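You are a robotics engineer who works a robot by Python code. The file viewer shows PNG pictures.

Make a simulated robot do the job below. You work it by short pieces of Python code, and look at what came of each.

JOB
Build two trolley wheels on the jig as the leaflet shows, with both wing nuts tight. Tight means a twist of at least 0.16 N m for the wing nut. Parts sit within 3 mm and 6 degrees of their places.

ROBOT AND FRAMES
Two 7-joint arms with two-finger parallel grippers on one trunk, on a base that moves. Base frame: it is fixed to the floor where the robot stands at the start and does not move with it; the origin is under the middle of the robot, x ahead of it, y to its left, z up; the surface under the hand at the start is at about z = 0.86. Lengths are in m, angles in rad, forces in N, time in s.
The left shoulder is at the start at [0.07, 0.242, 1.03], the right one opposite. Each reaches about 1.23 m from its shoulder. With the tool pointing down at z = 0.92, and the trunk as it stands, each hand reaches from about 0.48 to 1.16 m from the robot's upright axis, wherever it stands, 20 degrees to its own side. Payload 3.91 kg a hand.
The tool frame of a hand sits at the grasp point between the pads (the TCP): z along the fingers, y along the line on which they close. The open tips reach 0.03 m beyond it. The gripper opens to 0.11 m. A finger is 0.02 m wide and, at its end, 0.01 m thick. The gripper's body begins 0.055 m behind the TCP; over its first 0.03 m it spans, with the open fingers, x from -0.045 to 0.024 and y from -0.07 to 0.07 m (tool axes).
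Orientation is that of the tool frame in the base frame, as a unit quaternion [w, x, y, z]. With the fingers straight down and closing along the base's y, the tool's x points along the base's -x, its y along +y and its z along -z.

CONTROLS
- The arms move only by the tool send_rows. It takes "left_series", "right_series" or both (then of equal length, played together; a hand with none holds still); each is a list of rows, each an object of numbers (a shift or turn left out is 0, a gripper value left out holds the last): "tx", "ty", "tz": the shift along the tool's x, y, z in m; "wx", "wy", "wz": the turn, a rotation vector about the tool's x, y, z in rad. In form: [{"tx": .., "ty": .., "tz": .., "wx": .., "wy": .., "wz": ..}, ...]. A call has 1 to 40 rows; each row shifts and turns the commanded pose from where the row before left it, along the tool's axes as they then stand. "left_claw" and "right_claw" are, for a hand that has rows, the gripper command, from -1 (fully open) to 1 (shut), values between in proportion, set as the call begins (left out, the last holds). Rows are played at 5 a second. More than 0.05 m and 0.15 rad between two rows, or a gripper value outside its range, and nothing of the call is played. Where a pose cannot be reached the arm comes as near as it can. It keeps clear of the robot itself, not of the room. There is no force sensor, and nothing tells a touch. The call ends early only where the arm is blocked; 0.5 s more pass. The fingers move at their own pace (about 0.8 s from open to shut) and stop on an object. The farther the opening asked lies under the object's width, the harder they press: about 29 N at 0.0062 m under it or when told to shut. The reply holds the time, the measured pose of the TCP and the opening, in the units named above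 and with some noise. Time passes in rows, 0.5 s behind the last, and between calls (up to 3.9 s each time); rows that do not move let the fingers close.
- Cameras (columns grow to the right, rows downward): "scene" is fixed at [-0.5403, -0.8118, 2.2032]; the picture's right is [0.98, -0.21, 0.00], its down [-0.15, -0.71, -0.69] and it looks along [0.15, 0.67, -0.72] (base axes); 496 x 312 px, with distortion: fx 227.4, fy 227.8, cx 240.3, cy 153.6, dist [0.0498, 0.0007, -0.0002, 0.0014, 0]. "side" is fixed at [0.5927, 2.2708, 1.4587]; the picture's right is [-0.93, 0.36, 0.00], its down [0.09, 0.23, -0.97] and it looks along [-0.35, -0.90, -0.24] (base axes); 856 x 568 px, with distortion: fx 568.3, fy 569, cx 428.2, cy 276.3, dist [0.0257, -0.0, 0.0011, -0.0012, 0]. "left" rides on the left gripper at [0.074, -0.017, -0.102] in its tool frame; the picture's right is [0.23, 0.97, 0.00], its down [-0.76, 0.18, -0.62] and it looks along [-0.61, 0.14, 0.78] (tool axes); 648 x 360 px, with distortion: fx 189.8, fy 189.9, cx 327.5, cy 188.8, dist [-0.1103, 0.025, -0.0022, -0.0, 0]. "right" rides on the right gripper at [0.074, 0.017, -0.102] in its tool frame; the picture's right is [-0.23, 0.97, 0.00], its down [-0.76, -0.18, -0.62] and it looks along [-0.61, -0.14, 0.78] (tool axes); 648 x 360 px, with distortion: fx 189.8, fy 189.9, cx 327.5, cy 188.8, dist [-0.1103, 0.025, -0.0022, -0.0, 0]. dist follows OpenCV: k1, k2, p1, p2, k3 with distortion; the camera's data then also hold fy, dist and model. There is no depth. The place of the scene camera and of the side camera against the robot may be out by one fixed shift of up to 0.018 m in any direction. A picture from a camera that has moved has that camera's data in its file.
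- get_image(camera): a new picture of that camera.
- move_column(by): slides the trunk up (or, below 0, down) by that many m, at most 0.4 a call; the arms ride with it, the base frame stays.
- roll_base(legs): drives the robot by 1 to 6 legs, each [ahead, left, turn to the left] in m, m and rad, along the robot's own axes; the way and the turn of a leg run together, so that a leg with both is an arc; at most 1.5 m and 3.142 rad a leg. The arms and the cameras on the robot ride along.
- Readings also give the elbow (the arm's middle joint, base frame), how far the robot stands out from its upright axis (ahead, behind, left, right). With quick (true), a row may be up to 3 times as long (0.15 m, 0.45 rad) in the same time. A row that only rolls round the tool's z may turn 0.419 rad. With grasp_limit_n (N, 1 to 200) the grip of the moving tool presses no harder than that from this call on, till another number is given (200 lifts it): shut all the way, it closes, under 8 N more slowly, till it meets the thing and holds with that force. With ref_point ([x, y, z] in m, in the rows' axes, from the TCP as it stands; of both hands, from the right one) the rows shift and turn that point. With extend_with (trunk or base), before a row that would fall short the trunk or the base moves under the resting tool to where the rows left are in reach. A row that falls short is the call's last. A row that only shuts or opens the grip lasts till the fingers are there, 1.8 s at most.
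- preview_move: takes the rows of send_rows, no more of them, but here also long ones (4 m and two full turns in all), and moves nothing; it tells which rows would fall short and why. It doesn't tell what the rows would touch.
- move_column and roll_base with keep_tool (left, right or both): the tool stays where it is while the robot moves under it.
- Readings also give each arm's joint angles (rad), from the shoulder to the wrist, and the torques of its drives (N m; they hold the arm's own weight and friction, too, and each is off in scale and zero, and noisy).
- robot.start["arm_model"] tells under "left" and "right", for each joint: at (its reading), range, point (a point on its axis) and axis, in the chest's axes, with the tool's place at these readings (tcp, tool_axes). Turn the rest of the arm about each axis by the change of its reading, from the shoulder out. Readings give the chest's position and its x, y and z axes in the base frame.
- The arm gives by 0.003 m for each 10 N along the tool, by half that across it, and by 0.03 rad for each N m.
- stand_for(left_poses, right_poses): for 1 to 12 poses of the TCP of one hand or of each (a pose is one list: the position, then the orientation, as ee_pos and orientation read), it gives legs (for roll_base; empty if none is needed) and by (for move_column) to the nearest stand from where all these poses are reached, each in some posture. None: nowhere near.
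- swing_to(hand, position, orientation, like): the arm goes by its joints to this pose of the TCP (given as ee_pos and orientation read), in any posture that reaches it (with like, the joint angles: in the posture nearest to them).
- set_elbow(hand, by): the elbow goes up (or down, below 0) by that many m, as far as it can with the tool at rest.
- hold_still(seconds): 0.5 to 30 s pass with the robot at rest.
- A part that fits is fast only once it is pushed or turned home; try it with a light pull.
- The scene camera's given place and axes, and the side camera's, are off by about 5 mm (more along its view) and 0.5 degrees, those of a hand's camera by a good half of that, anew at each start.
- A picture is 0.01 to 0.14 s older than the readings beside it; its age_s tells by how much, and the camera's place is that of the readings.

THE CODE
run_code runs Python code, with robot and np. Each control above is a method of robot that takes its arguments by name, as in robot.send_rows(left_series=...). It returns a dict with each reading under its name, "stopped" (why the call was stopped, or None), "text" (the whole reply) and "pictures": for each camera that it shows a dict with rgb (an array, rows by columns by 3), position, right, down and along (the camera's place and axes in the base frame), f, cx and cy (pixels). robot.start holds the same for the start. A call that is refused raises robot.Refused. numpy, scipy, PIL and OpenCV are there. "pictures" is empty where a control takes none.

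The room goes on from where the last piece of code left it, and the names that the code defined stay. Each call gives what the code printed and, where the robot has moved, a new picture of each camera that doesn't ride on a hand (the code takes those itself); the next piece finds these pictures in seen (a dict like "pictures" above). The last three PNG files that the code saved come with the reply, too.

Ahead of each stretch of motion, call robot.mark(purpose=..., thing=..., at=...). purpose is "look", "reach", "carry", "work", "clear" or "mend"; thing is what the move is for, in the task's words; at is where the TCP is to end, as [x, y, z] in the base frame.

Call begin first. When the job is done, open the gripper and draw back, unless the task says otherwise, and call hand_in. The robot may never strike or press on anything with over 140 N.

Request:
begin()

```text
The code runs in /workdir/runs/start0.
t: 0.0
left_ee_pos: [0.8134, 0.4096, 1.2406]
left_orientation: [-0.001, 0.0, 1.0, 0.0]
left_finger_gap: 0.1095
left_joint angles: [2.061, 0.85, -1.539, 1.372, 1.822, -2.014, 0.583]
left_joint torques: [45.95, -11.65, 14.83, -3.33, -0.13, 0.01, -0.29]
left_elbow: [0.4115, 0.625, 1.2128]
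right_ee_pos: [0.6883, -0.2431, 1.2391]
right_orientation: [-0.002, 0.0, 1.0, -0.001]
right_finger_gap: 0.1099
right_joint angles: [2.016, 0.819, -1.372, 1.74, -1.154, 2.012, -2.094]
right_joint torques: [37.68, -10.43, 15.97, -4.89, 0.07, -0.07, 0.11]
right_elbow: [0.4232, -0.611, 1.2061]
trunk travel left (down, up): [-0.475, 0.465]
robot x, y, heading: [0.0019, -0.0031, 0.0]
stands out: [0.88, 0.27, 0.708, 0.702]
chest position: [0.0102, 0.0016, 1.03]
chest axes: [[1.0, 0.0, -0.0095], [0.0, 1.0, -0.0006], [0.0095, 0.0006, 1.0]]
at 0 s; pictures: scene, side
```

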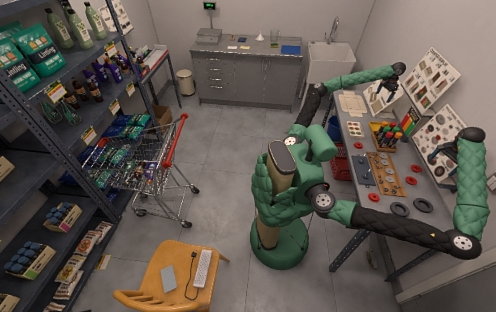

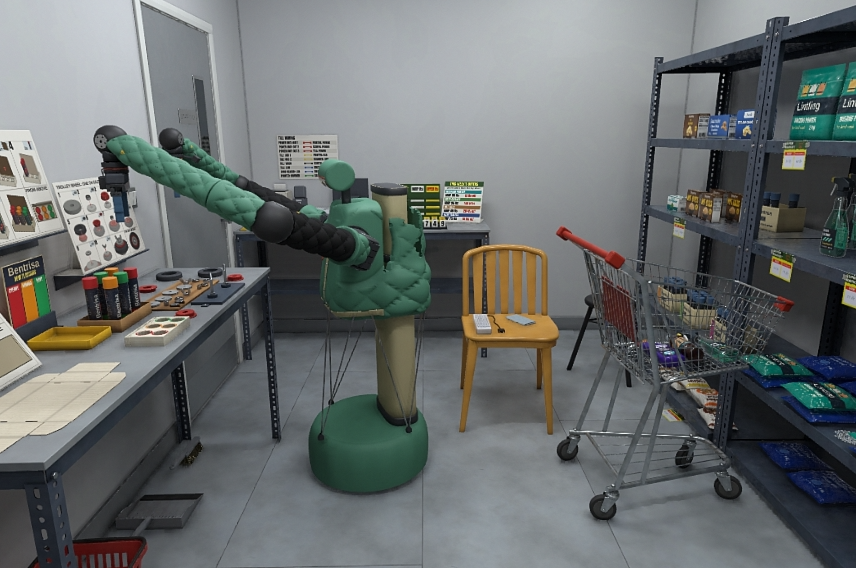

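```python
from PIL import Image
import cv2, json
print(robot.start.keys())
print(robot.start['arm_model'])
def save(p,name,scale=1,crop=None):
    im=Image.fromarray(np.asarray(p['rgb']).astype(np.uint8))
    if crop: im=im.crop(crop)
    if scale!=1: im=im.resize((int(im.width*scale),int(im.height*scale)),Image.LANCZOS)
    im.save(name)
rl=robot.get_image(camera='left'); rr=robot.get_image(camera='right')
print(rr['text'])
pl=rl['pictures']['left']; pr=rr['pictures']['right']
print({k:v for k,v in pr.items() if k!='rgb'})
save(pl,'l0.png',2); save(pr,'r0.png',2)
```

```text
dict_keys(['stopped', 'text', 't', 'left_ee_pos', 'left_orientation', 'left_finger_gap', 'left_joint angles', 'left_joint torques', 'left_elbow', 'right_ee_pos', 'right_orientation', 'right_finger_gap', 'right_joint angles', 'right_joint torques', 'right_elbow', 'trunk travel left (down, up)', 'robot x, y, heading', 'stands out', 'chest position', 'chest axes', 'pictures', 'arm_model'])
{'left': {'at': [2.06158, 0.85085, -1.54008, 1.37131, 1.82247, -2.01428, 0.58259], 'range': [[-1.15192, 2.96706], [-0.40143, 2.56563], [-2.56563, 2.56563], [0.03491, 2.51327], [-2.86234, 2.86234], [-2.00713, 2.00713], [-3.00197, 3.00197]], 'point': [[0.0602, 0.1553, 0.0014], [0.0602, 0.2419, 0.0015], [0.154, 0.3638, 0.0529], [0.397, 0.6239, 0.1871], [0.5325, 0.5767, 0.2665], [0.7859, 0.4079, 0.4166], [0.7869, 0.408, 0.3616]], 'axis': [[0.0, -1.0, -0.0006], [-0.4797, -0.0005, 0.8774], [-0.5785, -0.7516, -0.3168], [0.4998, -0.0198, -0.8659], [-0.7465, 0.4972, -0.4422], [-0.5499, -0.8352, -0.0108], [-0.0182, -0.001, 0.9998]], 'slides': [False, False, False, False, False, False, False], 'tcp': [0.7894, 0.4081, 0.2266], 'tool_axes': [[-0.9998, -0.0003, -0.0182], [-0.0003, 1.0, 0.001], [0.0182, 0.001, -0.9998]]}, 'right':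 {'at': [2.01586, 0.81838, -1.37113, 1.73974, -1.15454, 2.01202, -2.09457], 'range': [[-1.15192, 2.96706], [-0.40143, 2.56563], [-2.56563, 2.56563], [0.03491, 2.51327], [-2.86234, 2.86234], [-2.00713, 2.00713], [-3.00197, 3.00197]], 'point': [[0.0602, -0.1565, 0.0012], [0.0602, -0.2431, 0.0012], [0.1598, -0.3616, 0.0498], [0.4129, -0.6132, 0.1815], [0.5098, -0.5107, 0.2651], [0.6607, -0.2449, 0.4129], [0.6617, -0.2449, 0.3579]], 'axis': [[0.0, -1.0, -0.0006], [0.4391, 0.0005, -0.8985], [0.614, -0.7302, 0.2996], [-0.5605, -0.1361, 0.8169], [0.4446, 0.7828, 0.4354], [-0.8657, 0.5003, -0.0156], [0.0181, 0.0002, -0.9998]], 'slides': [False, False, False, False, False, False, False], 'tcp': [0.6642, -0.2449, 0.2229], 'tool_axes': [[-0.9998, 0.0002, -0.0181], [0.0002, 1.0, 0.0002], [0.0181, 0.0002, -0.9998]]}}
taken
{'position': array([ 0.6151, -0.2263,  1.3425]), 'right': array([ 2.282e-01,  9.736e-01, -7.000e-04]), 'down': array([ 0.7613, -0.178 ,  0.6236]), 'along': array([ 0.6069, -0.1428, -0.7818]), 'f': 189.8, 'cx': 327.5, 'cy': 188.8, 'fy': 189.9, 'dist': array([-0.1103,  0.025 , -0.0022, -0.    ,  0.    ]), 'model': 'radial', 'age_s': 0.039}
at 0 s; pictures: l0.png, r0.png
```

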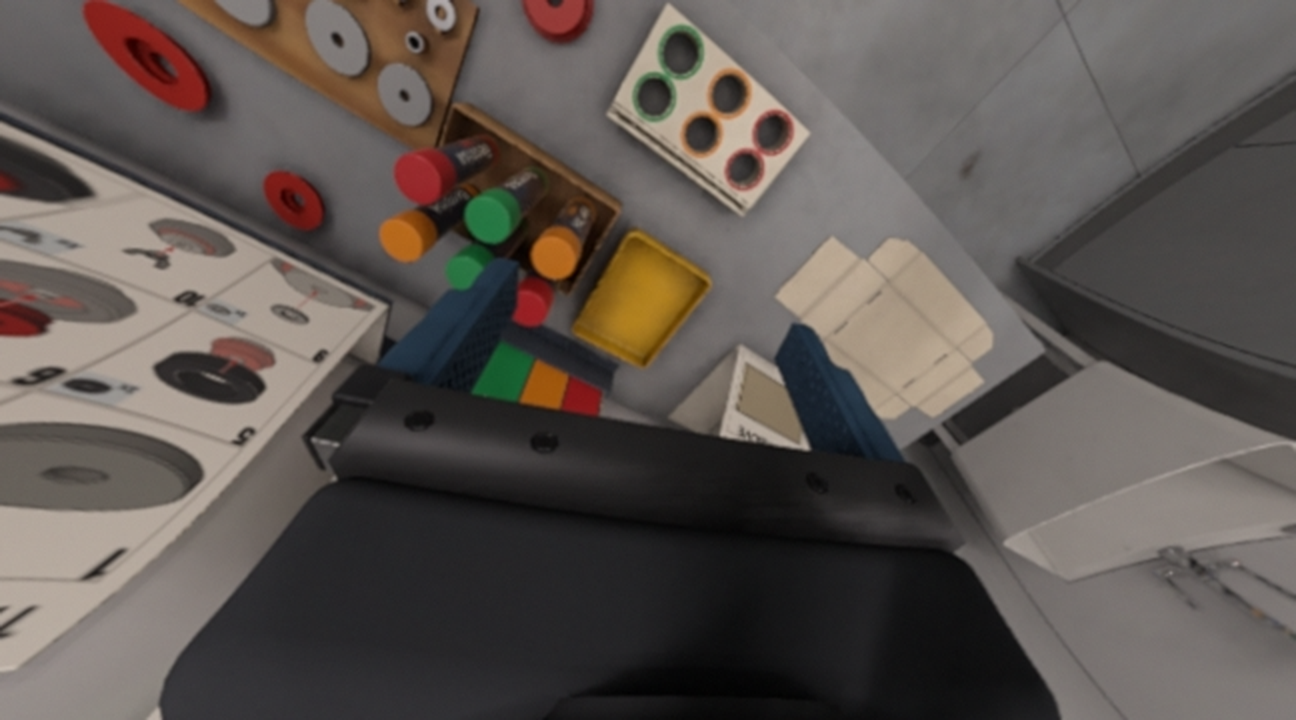

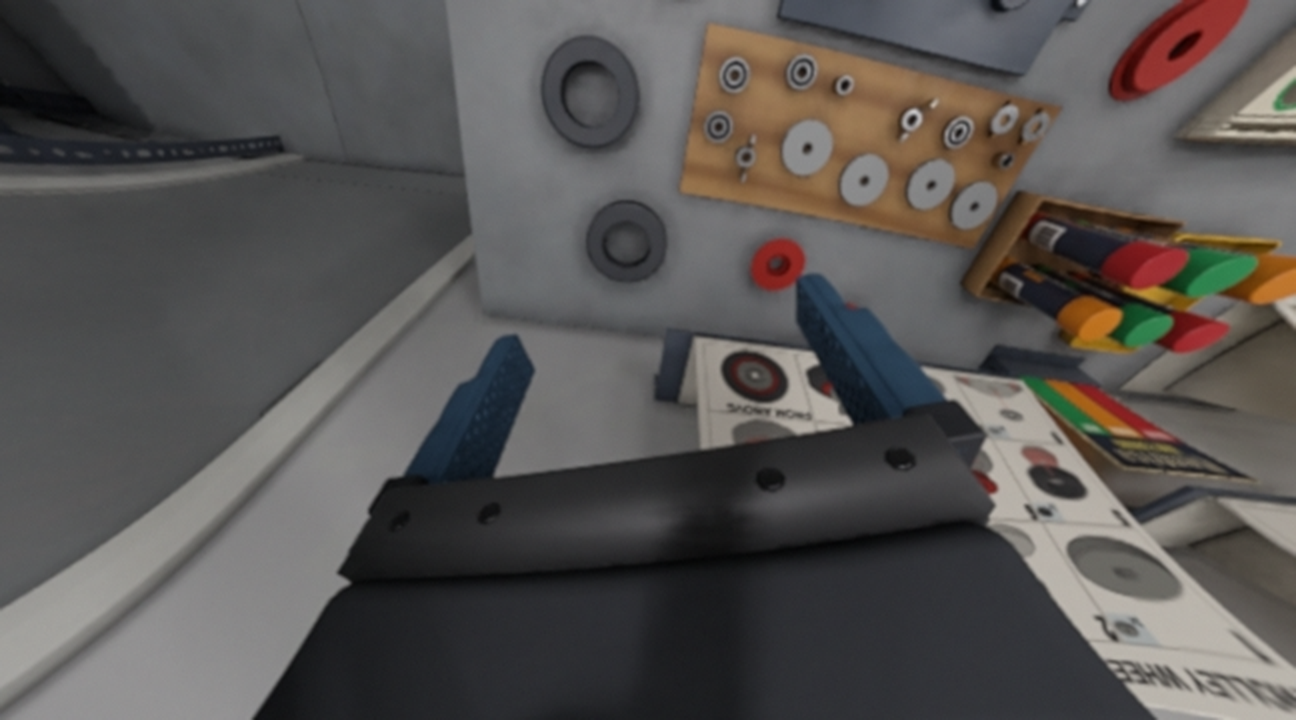

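```python
ps=robot.get_image(camera='scene')['pictures']['scene']; pd=robot.get_image(camera='side')['pictures']['side']
print({k:v for k,v in ps.items() if k!='rgb'})
print({k:v for k,v in pd.items() if k!='rgb'})
save(ps,'s0.png',6,(320,40,496,260)); save(pd,'d0.png',5,(0,120,290,370))
save(pd,'d1.png',10,(45,170,155,285))
```

```text
{'position': array([-0.5403, -0.8118,  2.2032]), 'right': array([ 0.977 , -0.2133,  0.    ]), 'down': array([-0.1545, -0.7078, -0.6893]), 'along': array([ 0.147 ,  0.6734, -0.7245]), 'f': 227.4, 'cx': 240.3, 'cy': 153.6, 'fy': 227.8, 'dist': array([ 0.0498,  0.0007, -0.0002,  0.0014,  0.    ]), 'model': 'radial', 'age_s': 0.069}
{'position': array([0.5927, 2.2708, 1.4587]), 'right': array([-0.9323,  0.3618,  0.    ]), 'down': array([ 0.0876,  0.2257, -0.9703]), 'along': array([-0.351 , -0.9045, -0.2421]), 'f': 568.3, 'cx': 428.2, 'cy': 276.3, 'fy': 569.0, 'dist': array([ 0.0257, -0.    ,  0.0011, -0.0012,  0.    ]), 'model': 'radial', 'age_s': 0.091}
at 0 s; pictures: s0.png, d0.png, d1.png
```

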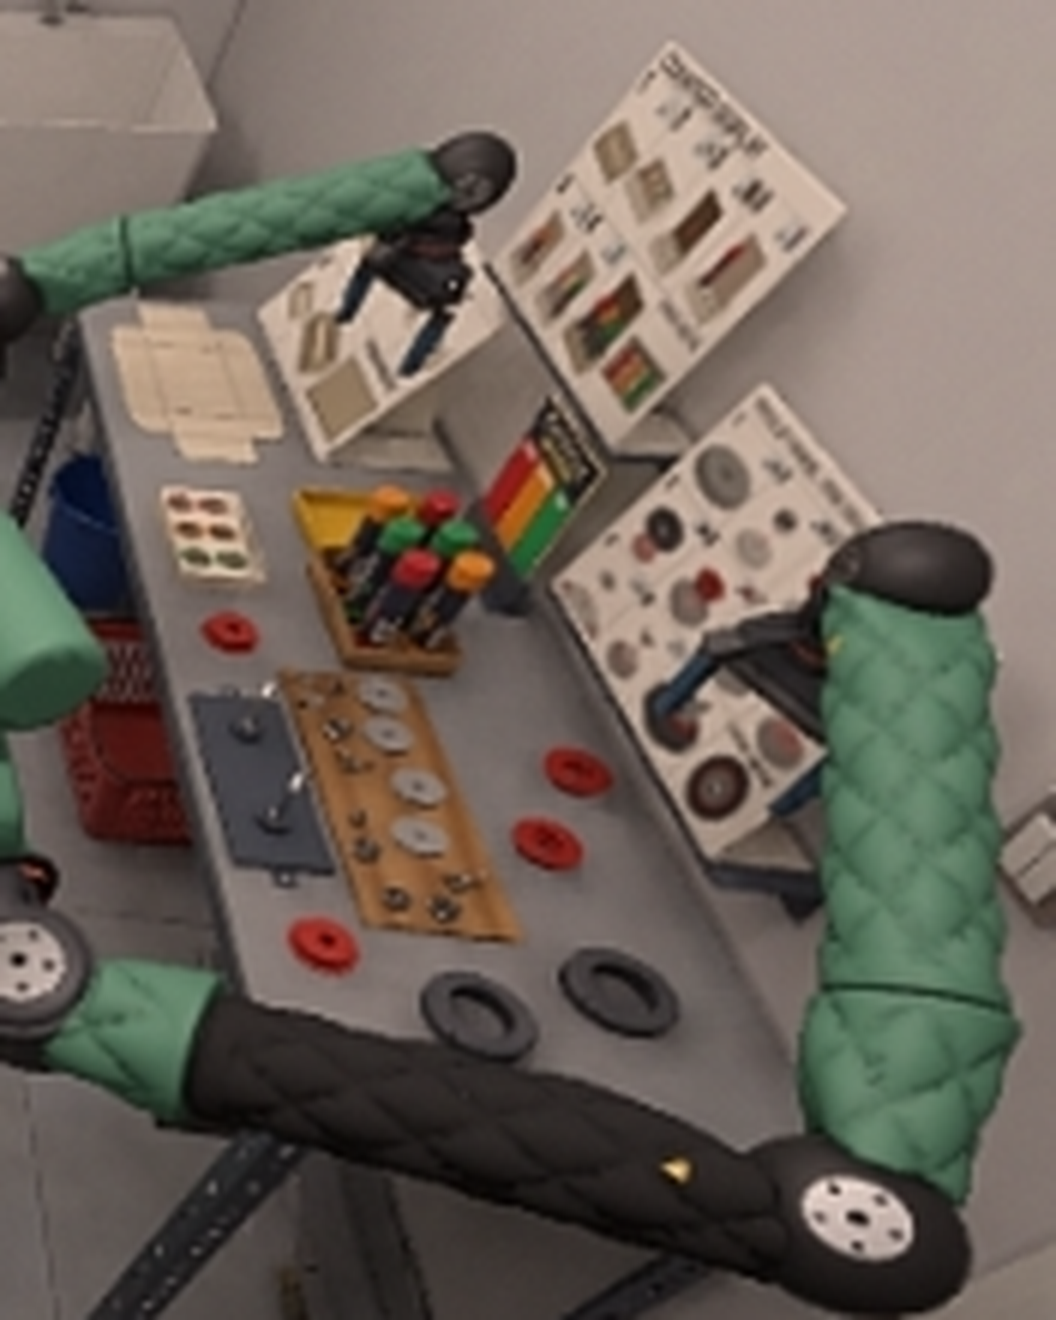

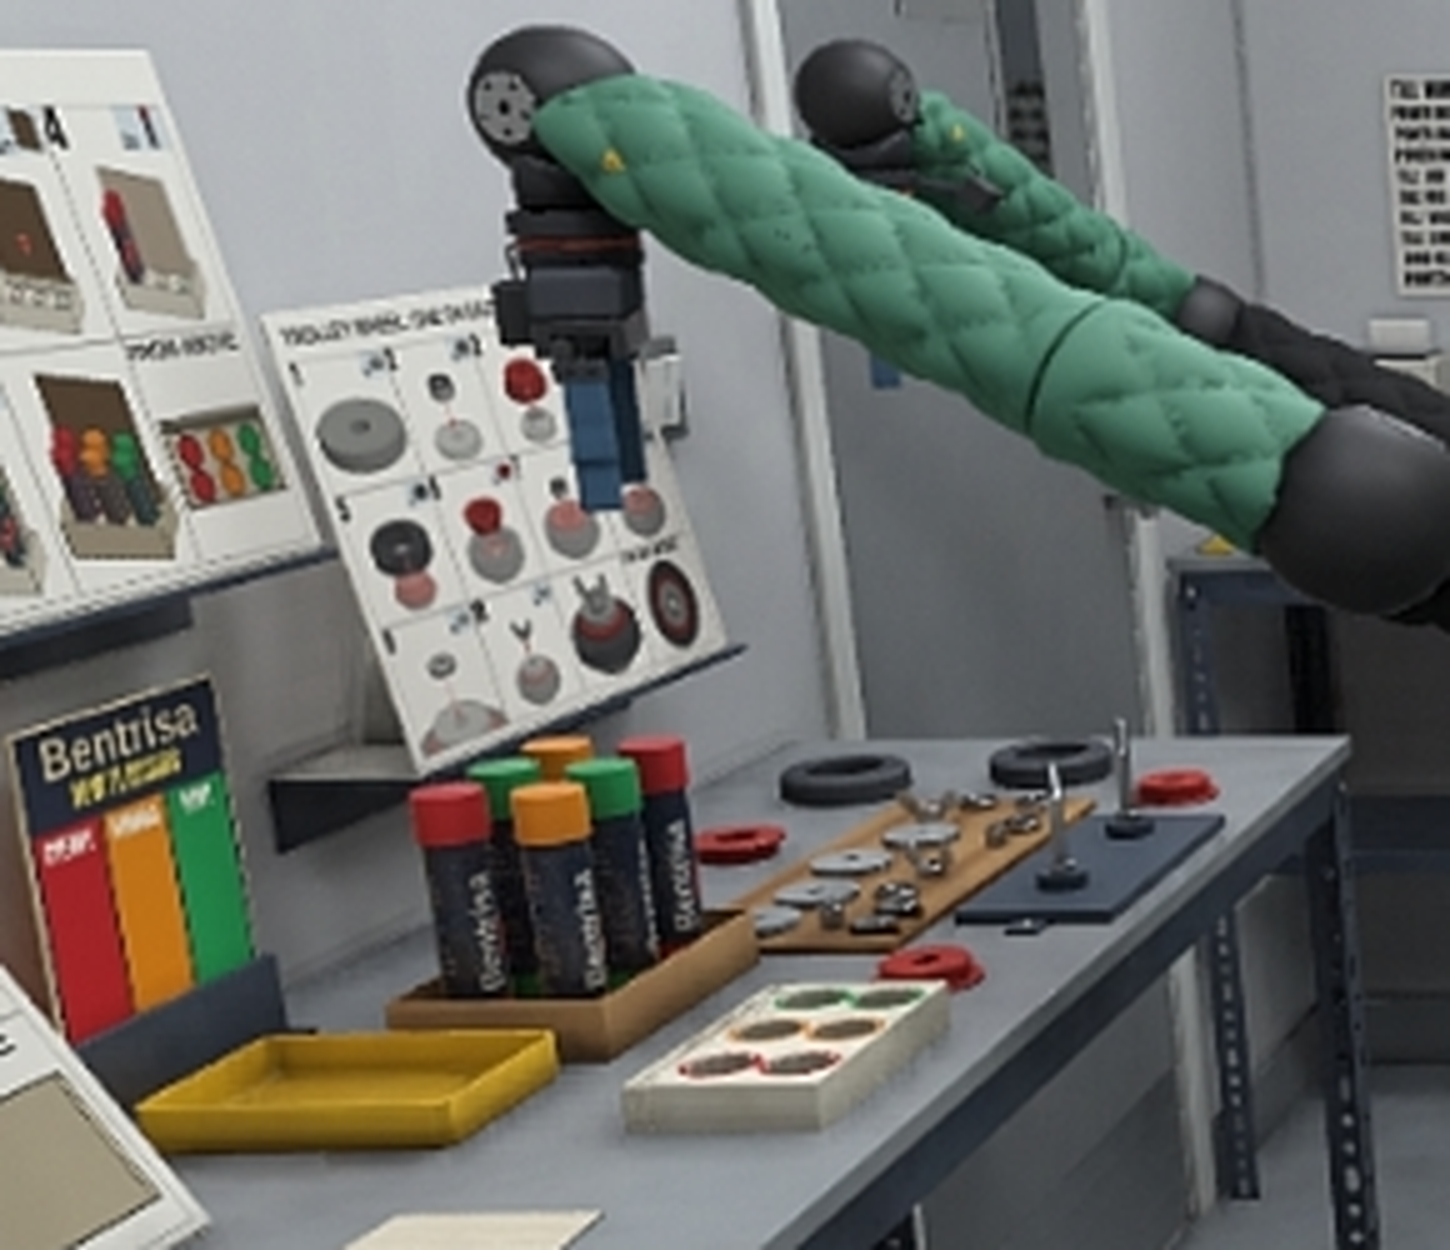

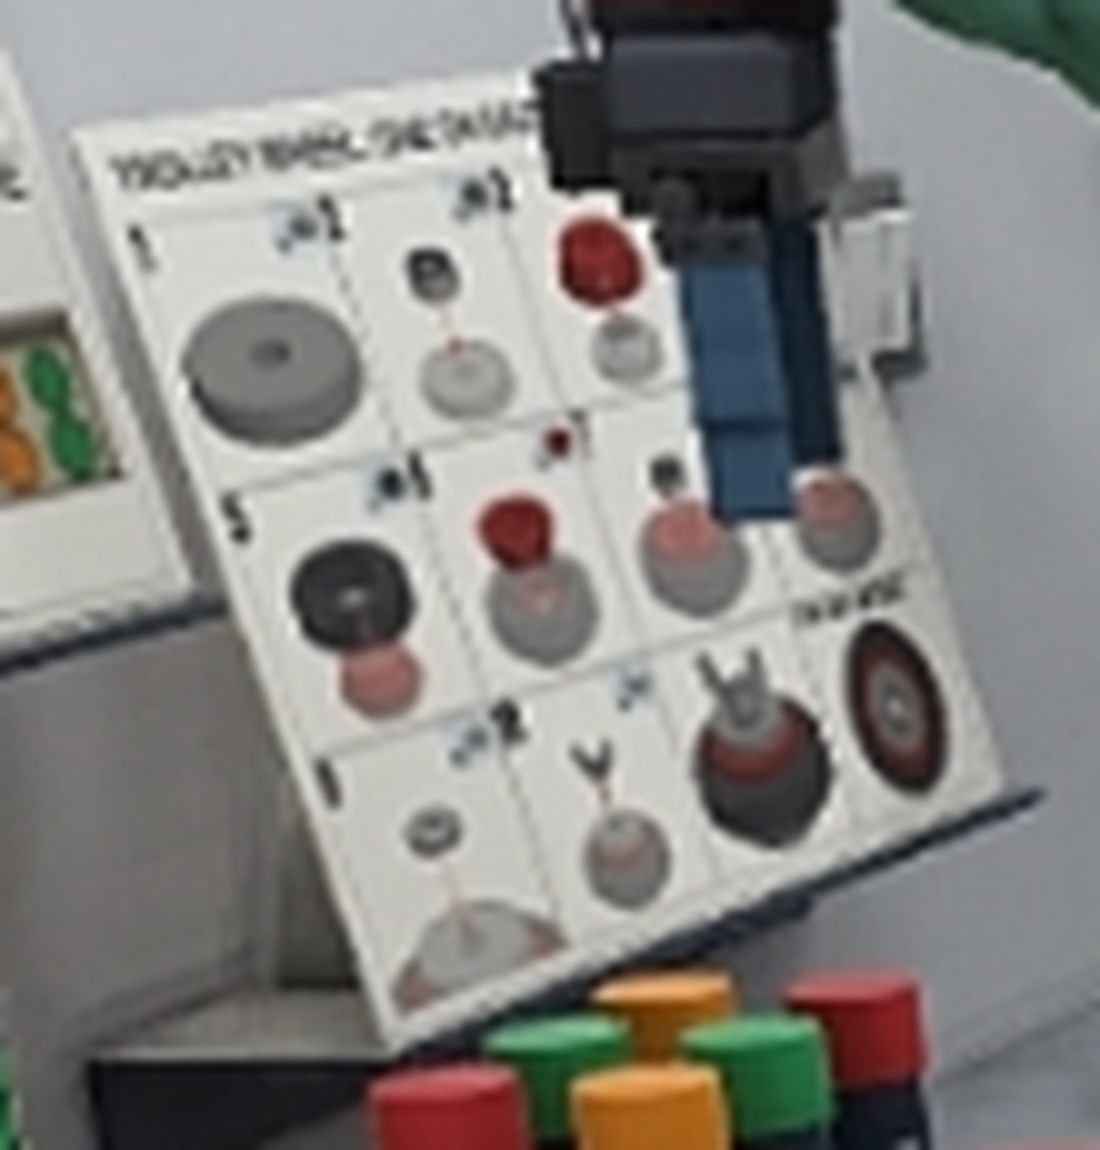

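```python
from scipy.spatial.transform import Rotation as Rot
def camR(p): 
    R=np.stack([p['right'],p['down'],p['along']],1).astype(float)
    u,s,vt=np.linalg.svd(R); return u@vt
def camK(p): return np.array([[p['f'],0,p['cx']],[0,p.get('fy',p['f']),p['cy']],[0,0,1.]])
def proj(p,X):
    X=np.asarray(X,float); sh=X.shape[:-1]; X=X.reshape(-1,3)
    c=(X-p['position'])@camR(p); z=np.maximum(c[:,2],1e-4)
    x=c[:,0]/z; y=c[:,1]/z; k1,k2,p1,p2,k3=p['dist']; r2=x*x+y*y
    g=1+k1*r2+k2*r2**2+k3*r2**3
    xd=x*g+2*p1*x*y+p2*(r2+2*x*x); yd=y*g+p1*(r2+2*y*y)+2*p2*x*y
    uv=np.stack([p['f']*xd+p['cx'],p['fy']*yd+p['cy']],1)
    uv[c[:,2]<=1e-3]=-1e4
    return uv.reshape(sh+(2,))
def ray(p,uv):
    uv=np.asarray(uv,float); sh=uv.shape[:-1]; uv=uv.reshape(-1,2)
    xd=(uv[:,0]-p['cx'])/p['f']; yd=(uv[:,1]-p['cy'])/p['fy']; x=xd.copy(); y=yd.copy()
    k1,k2,p1,p2,k3=p['dist']
    for i in range(60):
        r2=x*x+y*y; g=1+k1*r2+k2*r2**2+k3*r2**3
        x=(xd-2*p1*x*y-p2*(r2+2*x*x))/g; y=(yd-p1*(r2+2*y*y)-2*p2*x*y)/g
    d=np.stack([x,y,np.ones_like(x)],1)@camR(p).T
    d/=np.linalg.norm(d,axis=1,keepdims=True)
    return d.reshape(sh+(3,))
def onz(p,uv,z):
    d=ray(p,uv); t=(z-p['position'][2])/d[...,2]
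    return p['position']+d*t[...,None]
def tri(obs):
    A=np.zeros((3,3)); b=np.zeros(3)
    for p,uv in obs:
        d=ray(p,uv); M=np.eye(3)-np.outer(d,d); A+=M; b+=M@p['position']
    X=np.linalg.solve(A,b)
    return X,[np.round(proj(p,X)-np.array(uv),2) for p,uv in obs]
def ortho(p,x0,x1,y0,y1,z,res=0.001,grid=0.05):
    # picture: up=+x, left=+y
    xs=np.arange(x1,x0,-res); ys=np.arange(y1,y0,-res)
    X,Y=np.meshgrid(xs,ys,indexing='ij')
    uv=proj(p,np.stack([X,Y,np.full_like(X,z)],-1)).astype(np.float32)
    im=cv2.remap(np.ascontiguousarray(p['rgb']).astype(np.uint8),uv[...,0],uv[...,1],cv2.INTER_CUBIC)
    if grid:
        for gx in np.arange(np.ceil(x0/grid)*grid,x1,grid):
            r=int(round((x1-gx)/res)); cv2.line(im,(0,r),(12,r),(255,255,0),1); cv2.putText(im,'%.2f'%gx,(14,r+4),0,0.4,(255,255,0),1)
            for gy in np.arange(np.ceil(y0/grid)*grid,y1,grid):
                c=int(round((y1-gy)/res)); cv2.drawMarker(im,(c,r),(255,255,0),0,5,1)
        for gy in np.arange(np.ceil(y0/grid)*grid,y1,grid):
            c=int(round((y1-gy)/res)); cv2.putText(im,'%.2f'%gy,(c-15,12),0,0.4,(255,255,0),1)
    return im
def sv(im,name): Image.fromarray(im).save(name)
sv(ortho(pr,0.3,1.1,-0.55,0.55,0.86),'o_r.png')
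sv(ortho(pl,0.3,1.1,-0.55,0.55,0.86),'o_l.png')
sv(ortho(ps,0.3,1.1,-0.55,0.55,0.86),'o_s.png')
```

```text
at 0 s; pictures: o_r.png, o_l.png, o_s.png
```

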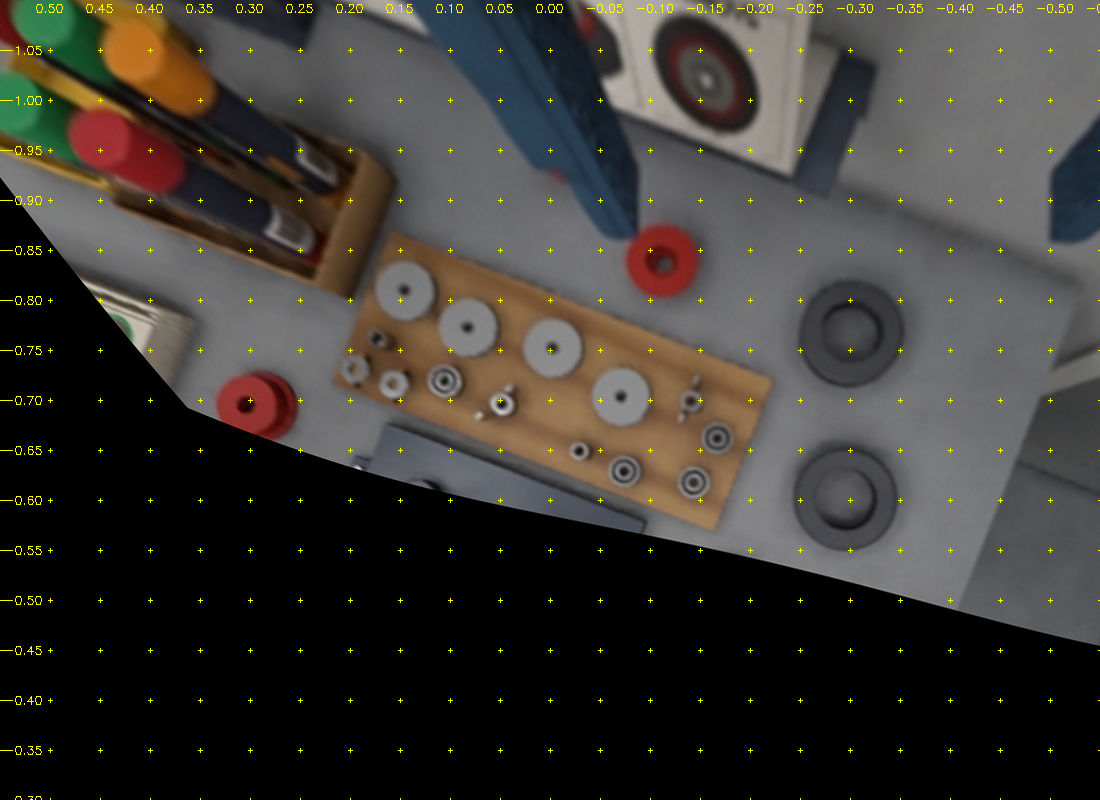

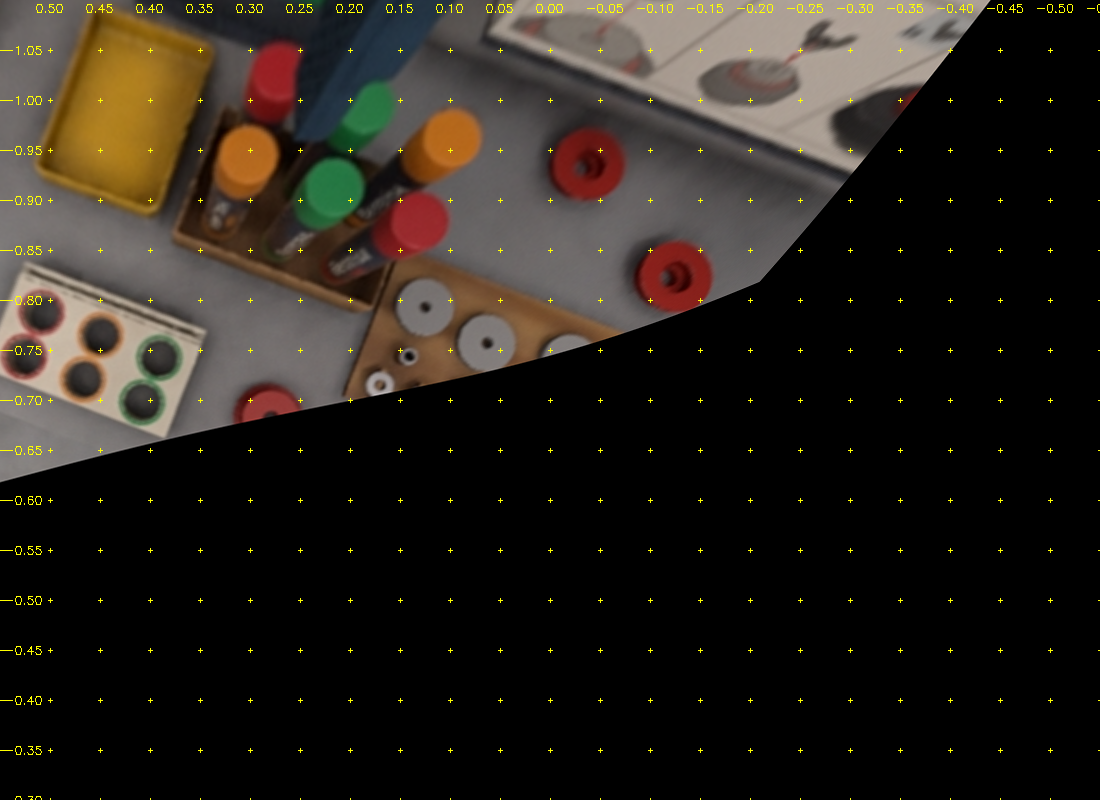

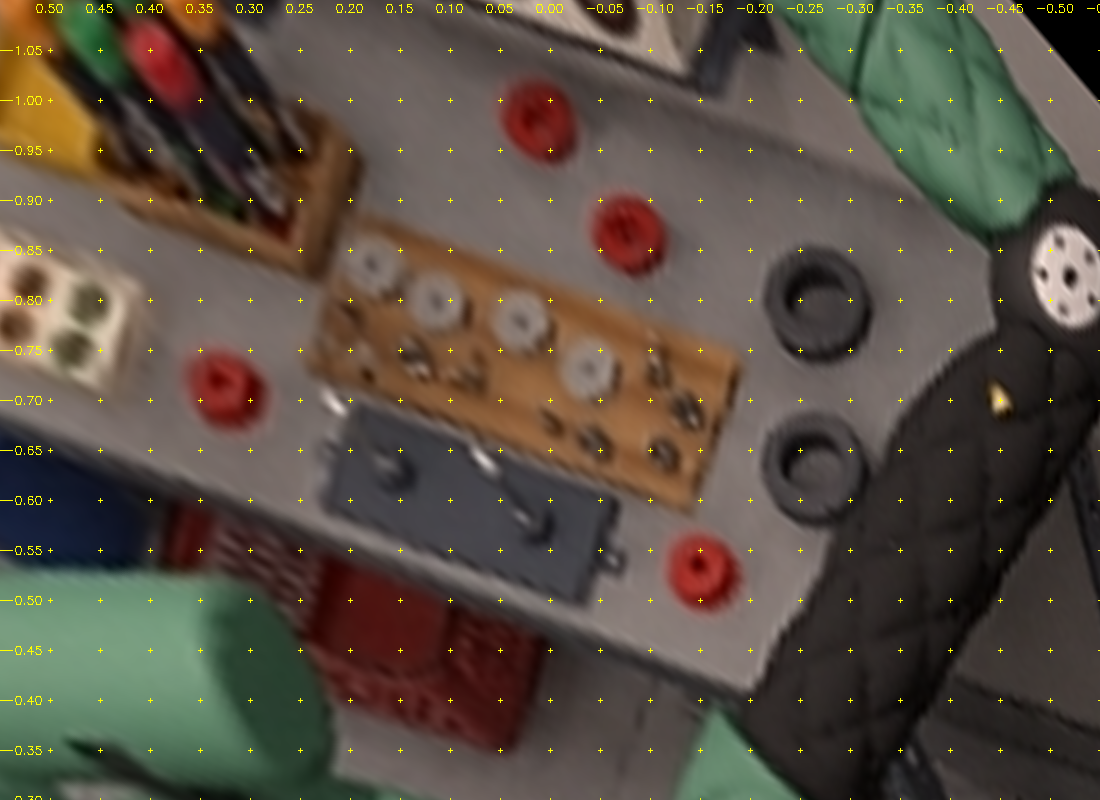

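```python
def px(u,v,s,o): return (o[0]+(u+0.5)/s-0.5,o[1]+(v+0.5)/s-0.5)
TL=tri([(pd,px(75,130,10,(45,170))),(ps,px(763,385,6,(320,40)))]); 
BL=tri([(pd,px(393,1058,10,(45,170))),(ps,px(552,580,6,(320,40))),(pl,px(385,308,2,(0,0)))])
BR=tri([(pd,px(1003,795,10,(45,170))),(ps,px(715,862,6,(320,40))),(pr,px(695,338,2,(0,0)))])
print(TL,BL,BR,sep='\n')
def rect(p,O,U,V,w,h,m=0.05):
    a=np.linspace(-m,1+m,w); b=np.linspace(-m,1+m,h)
    X=O+a[None,:,None]*U+b[:,None,None]*V
    uv=proj(p,X).astype(np.float32)
    return cv2.remap(np.ascontiguousarray(p['rgb']).astype(np.uint8),uv[...,0],uv[...,1],cv2.INTER_CUBIC)
O=TL[0];U=BR[0]-BL[0];V=BL[0]-TL[0]
print(np.linalg.norm(U),np.linalg.norm(V))
ims=[rect(p,O,U,V,700,600) for p in (pd,ps,pl,pr)]
sv(np.vstack([np.hstack(ims[:2]),np.hstack(ims[2:])]),'leaf.png')
```

```text
(array([1.03092036, 0.16114633, 1.31249989]), [array([-1.03, -1.25]), array([-0.7 ,  0.58])])
(array([0.97391609, 0.1749158 , 1.01985817]), [array([ 1.77, -3.09]), array([-0.93,  1.64]), array([4.46, 5.72])])
(array([ 0.83351633, -0.22810966,  1.01654112]), [array([ 0.15, -1.2 ]), array([-0.56,  1.62]), array([3.85, 2.13])])
0.4267934131308361 0.29845980823000406
at 0 s; pictures: leaf.png
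```

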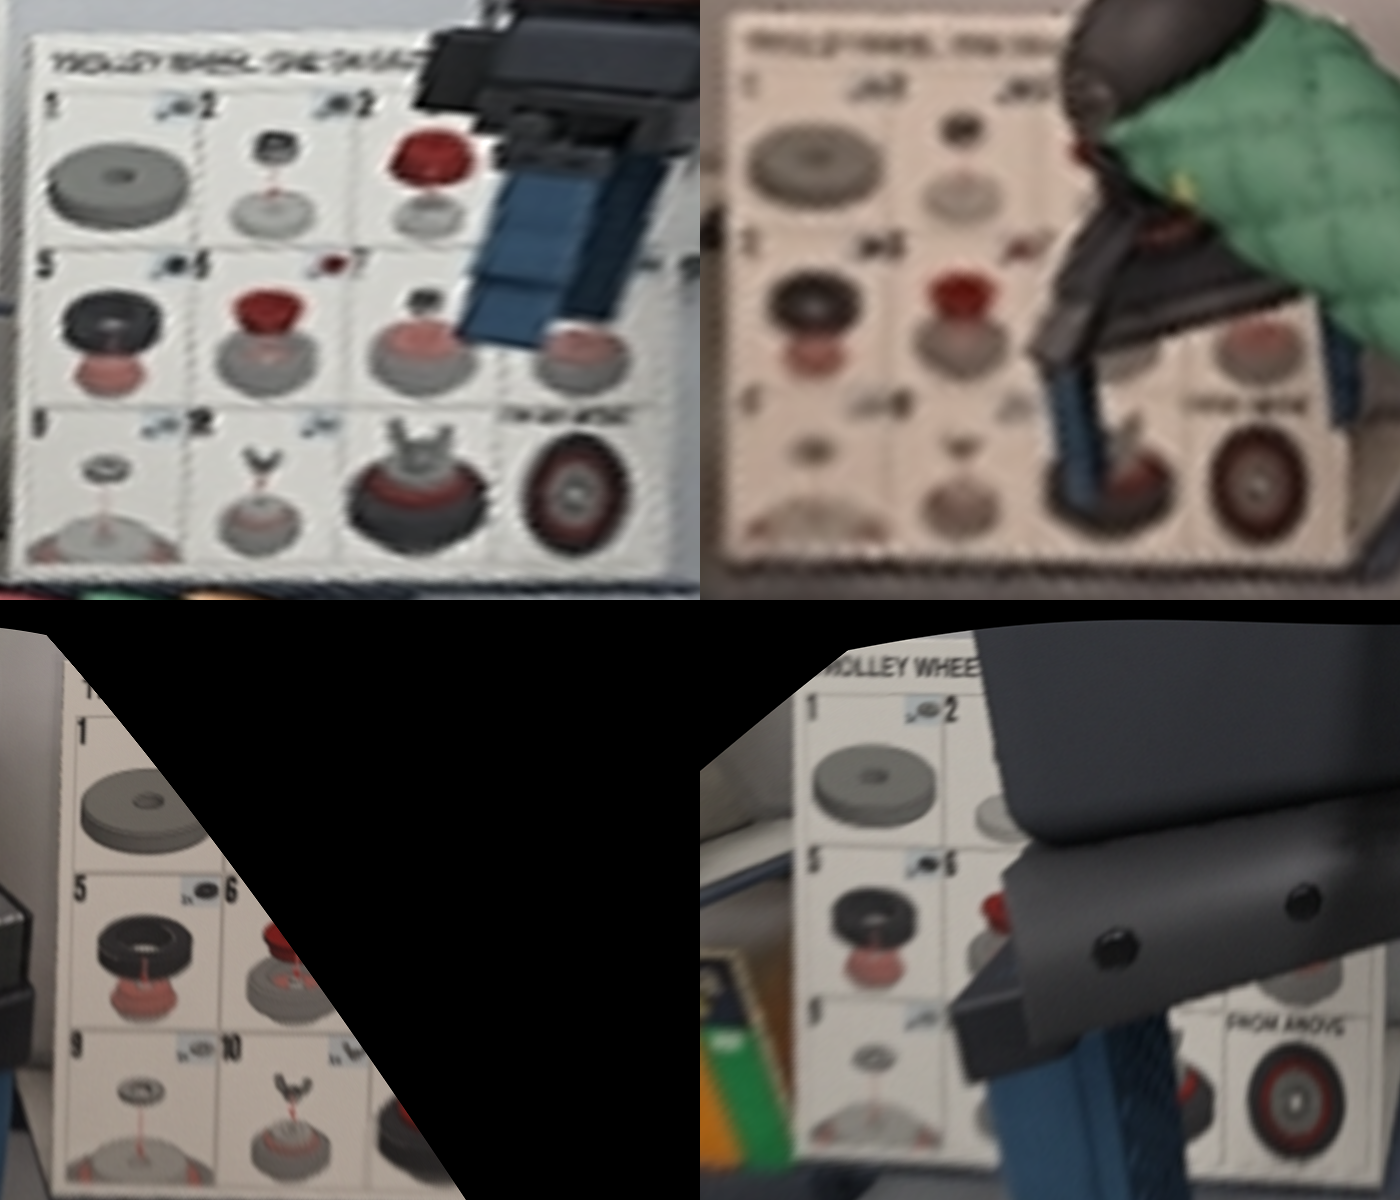

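```python
R0=np.diag([-1.,1,-1])
def Rz(a): return Rot.from_euler('z',a).as_matrix()
def Ry(a): return Rot.from_euler('y',a).as_matrix()
def ori(yaw,tilt=0): return Rz(np.radians(yaw))@Ry(-np.radians(tilt))@R0
def q2R(q): return Rot.from_quat([q[1],q[2],q[3],q[0]]).as_matrix()
def R2q(R):
    q=Rot.from_matrix(R).as_quat(); return [float(q[3]),float(q[0]),float(q[1]),float(q[2])]
st=robot.start
print(rr.keys())
MOUNT={}
for h,p in (('left',pl),('right',pr)):
    R=q2R(st[h+'_orientation']); t=np.array(st[h+'_ee_pos'])
    MOUNT[h]=(R.T@(p['position']-t),R.T@camR(p)); print(h,MOUNT[h])
def vcam(h,t,R):
    p=dict(pr); c,M=MOUNT[h]; A=R@M
    p.update(position=np.array(t)+R@c,right=A[:,0],down=A[:,1],along=A[:,2]); return p
corn=np.array([O,O+U,O+U+V,O+V])
ims=[]
for t,yaw,tilt in [((0.66,-0.04,1.20),-10,55),((0.68,-0.06,1.22),-10,65),((0.66,-0.10,1.25),0,60),((0.66,-0.03,1.24),-15,65)]:
    p=vcam('right',t,ori(yaw,tilt)); im=np.ascontiguousarray(pr['rgb']).copy()
    for a in np.linspace(0,1,5):
        cv2.polylines(im,[proj(p,O+a*U+np.linspace(0,1,20)[:,None]*V).astype(np.int32)],False,(255,255,0))
    for a in np.linspace(0,1,4):
        cv2.polylines(im,[proj(p,O+a*V+np.linspace(0,1,20)[:,None]*U).astype(np.int32)],False,(255,255,0))
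    ims.append(im)
sv(np.vstack([np.hstack(ims[:2]),np.hstack(ims[2:])]),'plan.png')
```

```text
dict_keys(['stopped', 'text', 'taken', 'pictures'])
left (array([ 0.07490165, -0.0175    , -0.1007504 ]), array([[ 2.26596414e-01, -7.62027843e-01, -6.06603357e-01],
       [ 9.73988432e-01,  1.77779508e-01,  1.40502603e-01],
       [ 7.74750161e-04, -6.22662038e-01,  7.82490502e-01]]))
right (array([ 0.07361308,  0.01659346, -0.10313977]), array([[-0.22819989, -0.75877275, -0.61007271],
       [ 0.97361189, -0.17923883, -0.14125626],
       [-0.00216732, -0.62620871,  0.77965246]]))
at 0 s; pictures: plan.png
```

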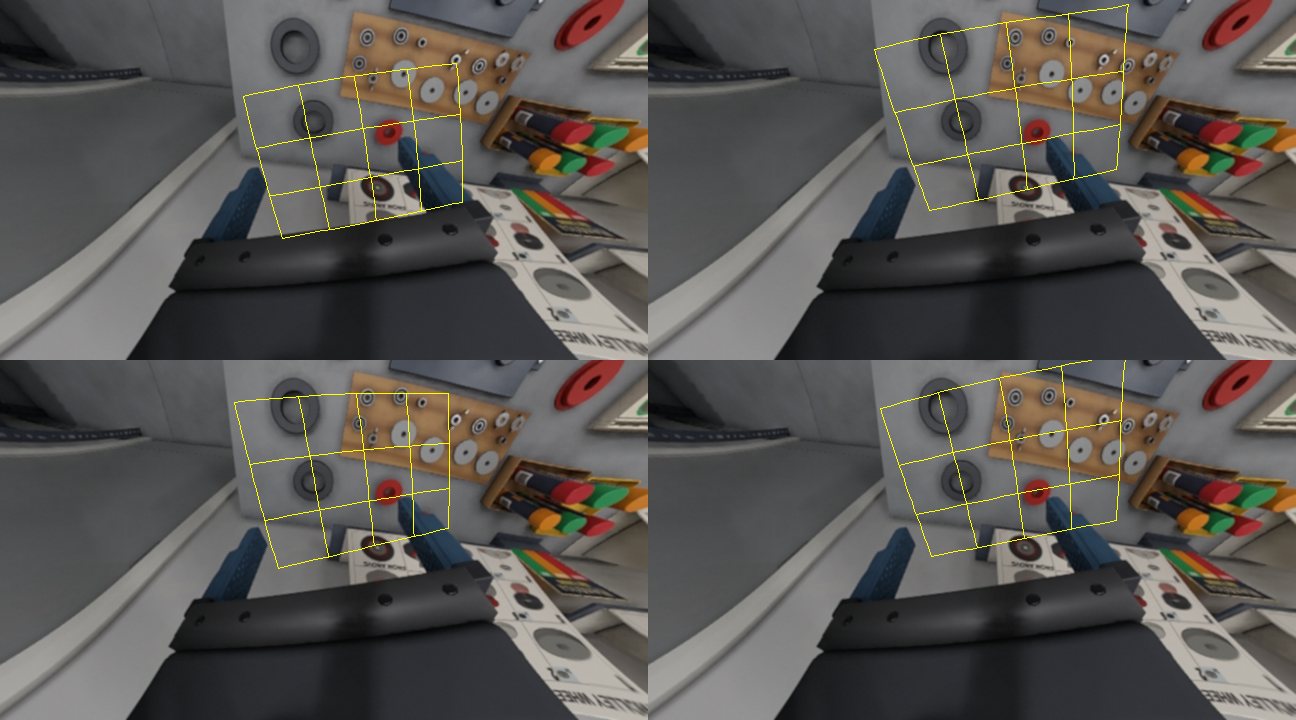

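```python
from scipy.spatial.transform import Slerp
def snap(h,n=4):
    P=[robot.get_image(camera=h)['pictures'][h] for i in range(n)]
    p=dict(P[-1]); p['rgb']=np.mean([q['rgb'].astype(np.float32) for q in P],0).round().astype(np.uint8)
    for k in ('position','right','down','along'): p[k]=np.mean([q[k] for q in P],0)
    p['spread']=np.std([q['position'] for q in P],0); p['hand']=h
    return p
pr=snap('right',6); pl=snap('left',6)
print(pr['position'],pr['spread'],pl['position'],pl['spread'])
print(camR(pr))
CMD={h:(np.array(st[h+'_ee_pos']),R0.copy()) for h in ('left','right')}
def dense(p0,Ra,wps,blend=0.03):
    P=[np.array(p0,float)]+[np.array(w[0],float) for w in wps]
    Rs=[Ra]+[w[1] for w in wps]
    n=len(P); sl=Slerp(np.arange(n),Rot.from_matrix(np.array(Rs)))
    def at(u):
        u=np.clip(u,0,n-1); i=min(int(u),n-2); return P[i]+(P[i+1]-P[i])*(u-i)
    L=[np.linalg.norm(P[i+1]-P[i]) for i in range(n-1)]
    us=np.linspace(0,n-1,200*(n-1)+1); pts=np.array([at(u) for u in us])
    for i in range(1,n-1):
        b=wps[i-1][2] if len(wps[i-1])>2 else blend
        if b<=0 or L[i-1]<1e-4 or L[i]<1e-4: continue
        a0=min(b/L[i-1],0.5); a1=min(b/L[i],0.5)
        m=(us>i-a0)&(us<i+a1); s=((us[m]-(i-a0))/(a0+a1))[:,None]
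        pts[m]=(1-s)**2*at(i-a0)+2*s*(1-s)*P[i]+s**2*at(i+a1)
    return pts,us,sl
def plan(h,wps,v=0.04,w=0.13,blend=0.03,start=None,N=None,ease=1.5):
    p0,Ra=start or CMD[h]
    pts,us,sl=dense(p0,Ra,wps,blend); Rr=sl(us)
    dp=np.linalg.norm(np.diff(pts,axis=0),axis=1); dr=(Rr[:-1].inv()*Rr[1:]).magnitude()
    s=np.r_[0,np.cumsum(np.maximum(dp/v,dr/w)+1e-9)]; S=s[-1]
    n=N or max(1,int(np.ceil(S+(ease if S>0.8 else 0))))
    t=np.linspace(0,n,40*n+1); e=min(ease,n/2) if ease>0 else 1e-6
    vel=np.minimum(1,np.minimum(t,n-t)/e)+1e-9; c=np.r_[0,np.cumsum((vel[1:]+vel[:-1])/2)]; c=c/c[-1]*S
    sk=c[::40]; uk=np.clip(np.interp(sk,s,us),0,us[-1])
    pk=np.stack([np.interp(sk,s,pts[:,j]) for j in range(3)],1); Rk=sl(uk).as_matrix()
    rows=[]
    for k in range(n):
        tt=Rk[k].T@(pk[k+1]-pk[k]); ww=Rot.from_matrix(Rk[k].T@Rk[k+1]).as_rotvec()
        rows.append(dict(zip(('tx','ty','tz','wx','wy','wz'),[round(float(x),6) for x in np.r_[tt,ww]])))
    return rows,(pk[-1],Rk[-1])
def claw(gap): return float(np.clip(1-2*gap/0.11,-1,1))
LAST={}
def report(r,hs=('left','right')):
    LAST.update(r)
    for h in hs:
        p=np.array(r[h+'_ee_pos']); R=q2R(r[h+'_orientation'])
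        print(h,'t',r['t'],'pos',p,'err mm',np.round((p-CMD[h][0])*1e3,1),'rot deg',np.round(np.degrees(Rot.from_matrix(R@CMD[h][1].T).as_rotvec()),2),'gap',r[h+'_finger_gap'],'q',r[h+'_joint angles'],'tq',r[h+'_joint torques'])
    if r['stopped']: print('STOPPED',r['stopped'],r['text'])
def go(h,wps,gap=None,v=0.04,w=0.13,blend=0.03,N=None,ease=1.5,pre=0,post=0,**kw):
    rows,end=plan(h,wps,v,w,blend,N=N,ease=ease)
    rows=[{'tx':0.0}]*pre+rows+[{'tx':0.0}]*post
    a={h+'_series':rows}
    if gap is not None: a[h+'_claw']=claw(gap)
    r=robot.send_rows(**a,**kw); CMD[h]=end; report(r,(h,)); return r
def prev(h,wps,start=None,**kw):
    rows,end=plan(h,wps,**kw)
    r=robot.preview_move(**{h+'_series':rows}); print(len(rows),r['text']); return r
r=prev('right',[((0.72,-0.09,1.23),ori(-8,55))])
print(r.keys())
```

```text
[ 0.6151 -0.2263  1.3425] [0.00000000e+00 2.77555756e-17 0.00000000e+00] [0.7387 0.3921 1.3415] [0.00000000e+00 5.55111512e-17 0.00000000e+00]
[[ 2.28202843e-01  7.61272223e-01  6.06949804e-01]
 [ 9.73613364e-01 -1.77989095e-01 -1.42817715e-01]
 [-6.92712697e-04  6.23525849e-01 -7.81802427e-01]]
9 every row is in reach
dict_keys(['stopped', 'text', 'every row is in reach', 'pictures'])
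at 0 s; pictures: scene, side
```

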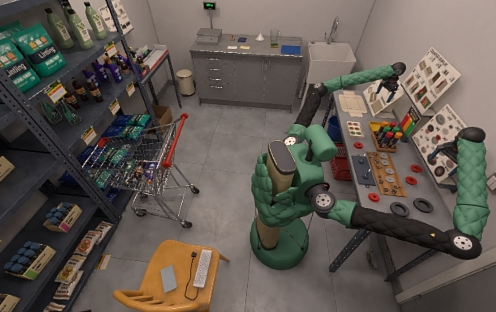

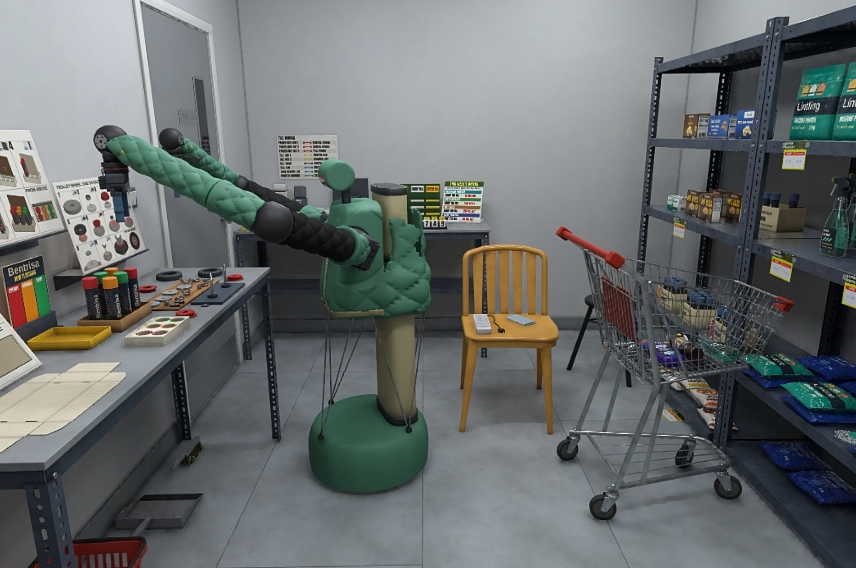

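```python
robot.mark(purpose='look',thing='leaflet',at=[0.72,-0.09,1.23])
r=go('right',[((0.72,-0.09,1.23),ori(-8,55))])
p1=snap('right',4); save(p1,'r1.png',2)
sv(rect(p1,O,U,V,1400,1000,0.08),'leaf.png')
R=q2R(r['right_orientation']); print(R.T@(p1['position']-r['right_ee_pos']),R.T@camR(p1))
```

```text
right t 3.0 pos [ 0.7187 -0.0915  1.231 ] err mm [-1.3 -1.5  1. ] rot deg [ 0.07 -0.04  0.15] gap 0.1099 q [2.168, 0.682, -1.59, 2.058, -1.962, 1.595, -1.667] tq [35.17, -8.3, 15.34, -8.31, -0.85, -0.21, 0.1]
[ 0.07336819  0.01634204 -0.10344321] [[-0.226599   -0.76083122 -0.60810258]
 [ 0.97398737 -0.17622499 -0.14245473]
 [ 0.00122114 -0.62456433  0.78097241]]
at 3 s; pictures: scene, side, r1.png, leaf.png
```

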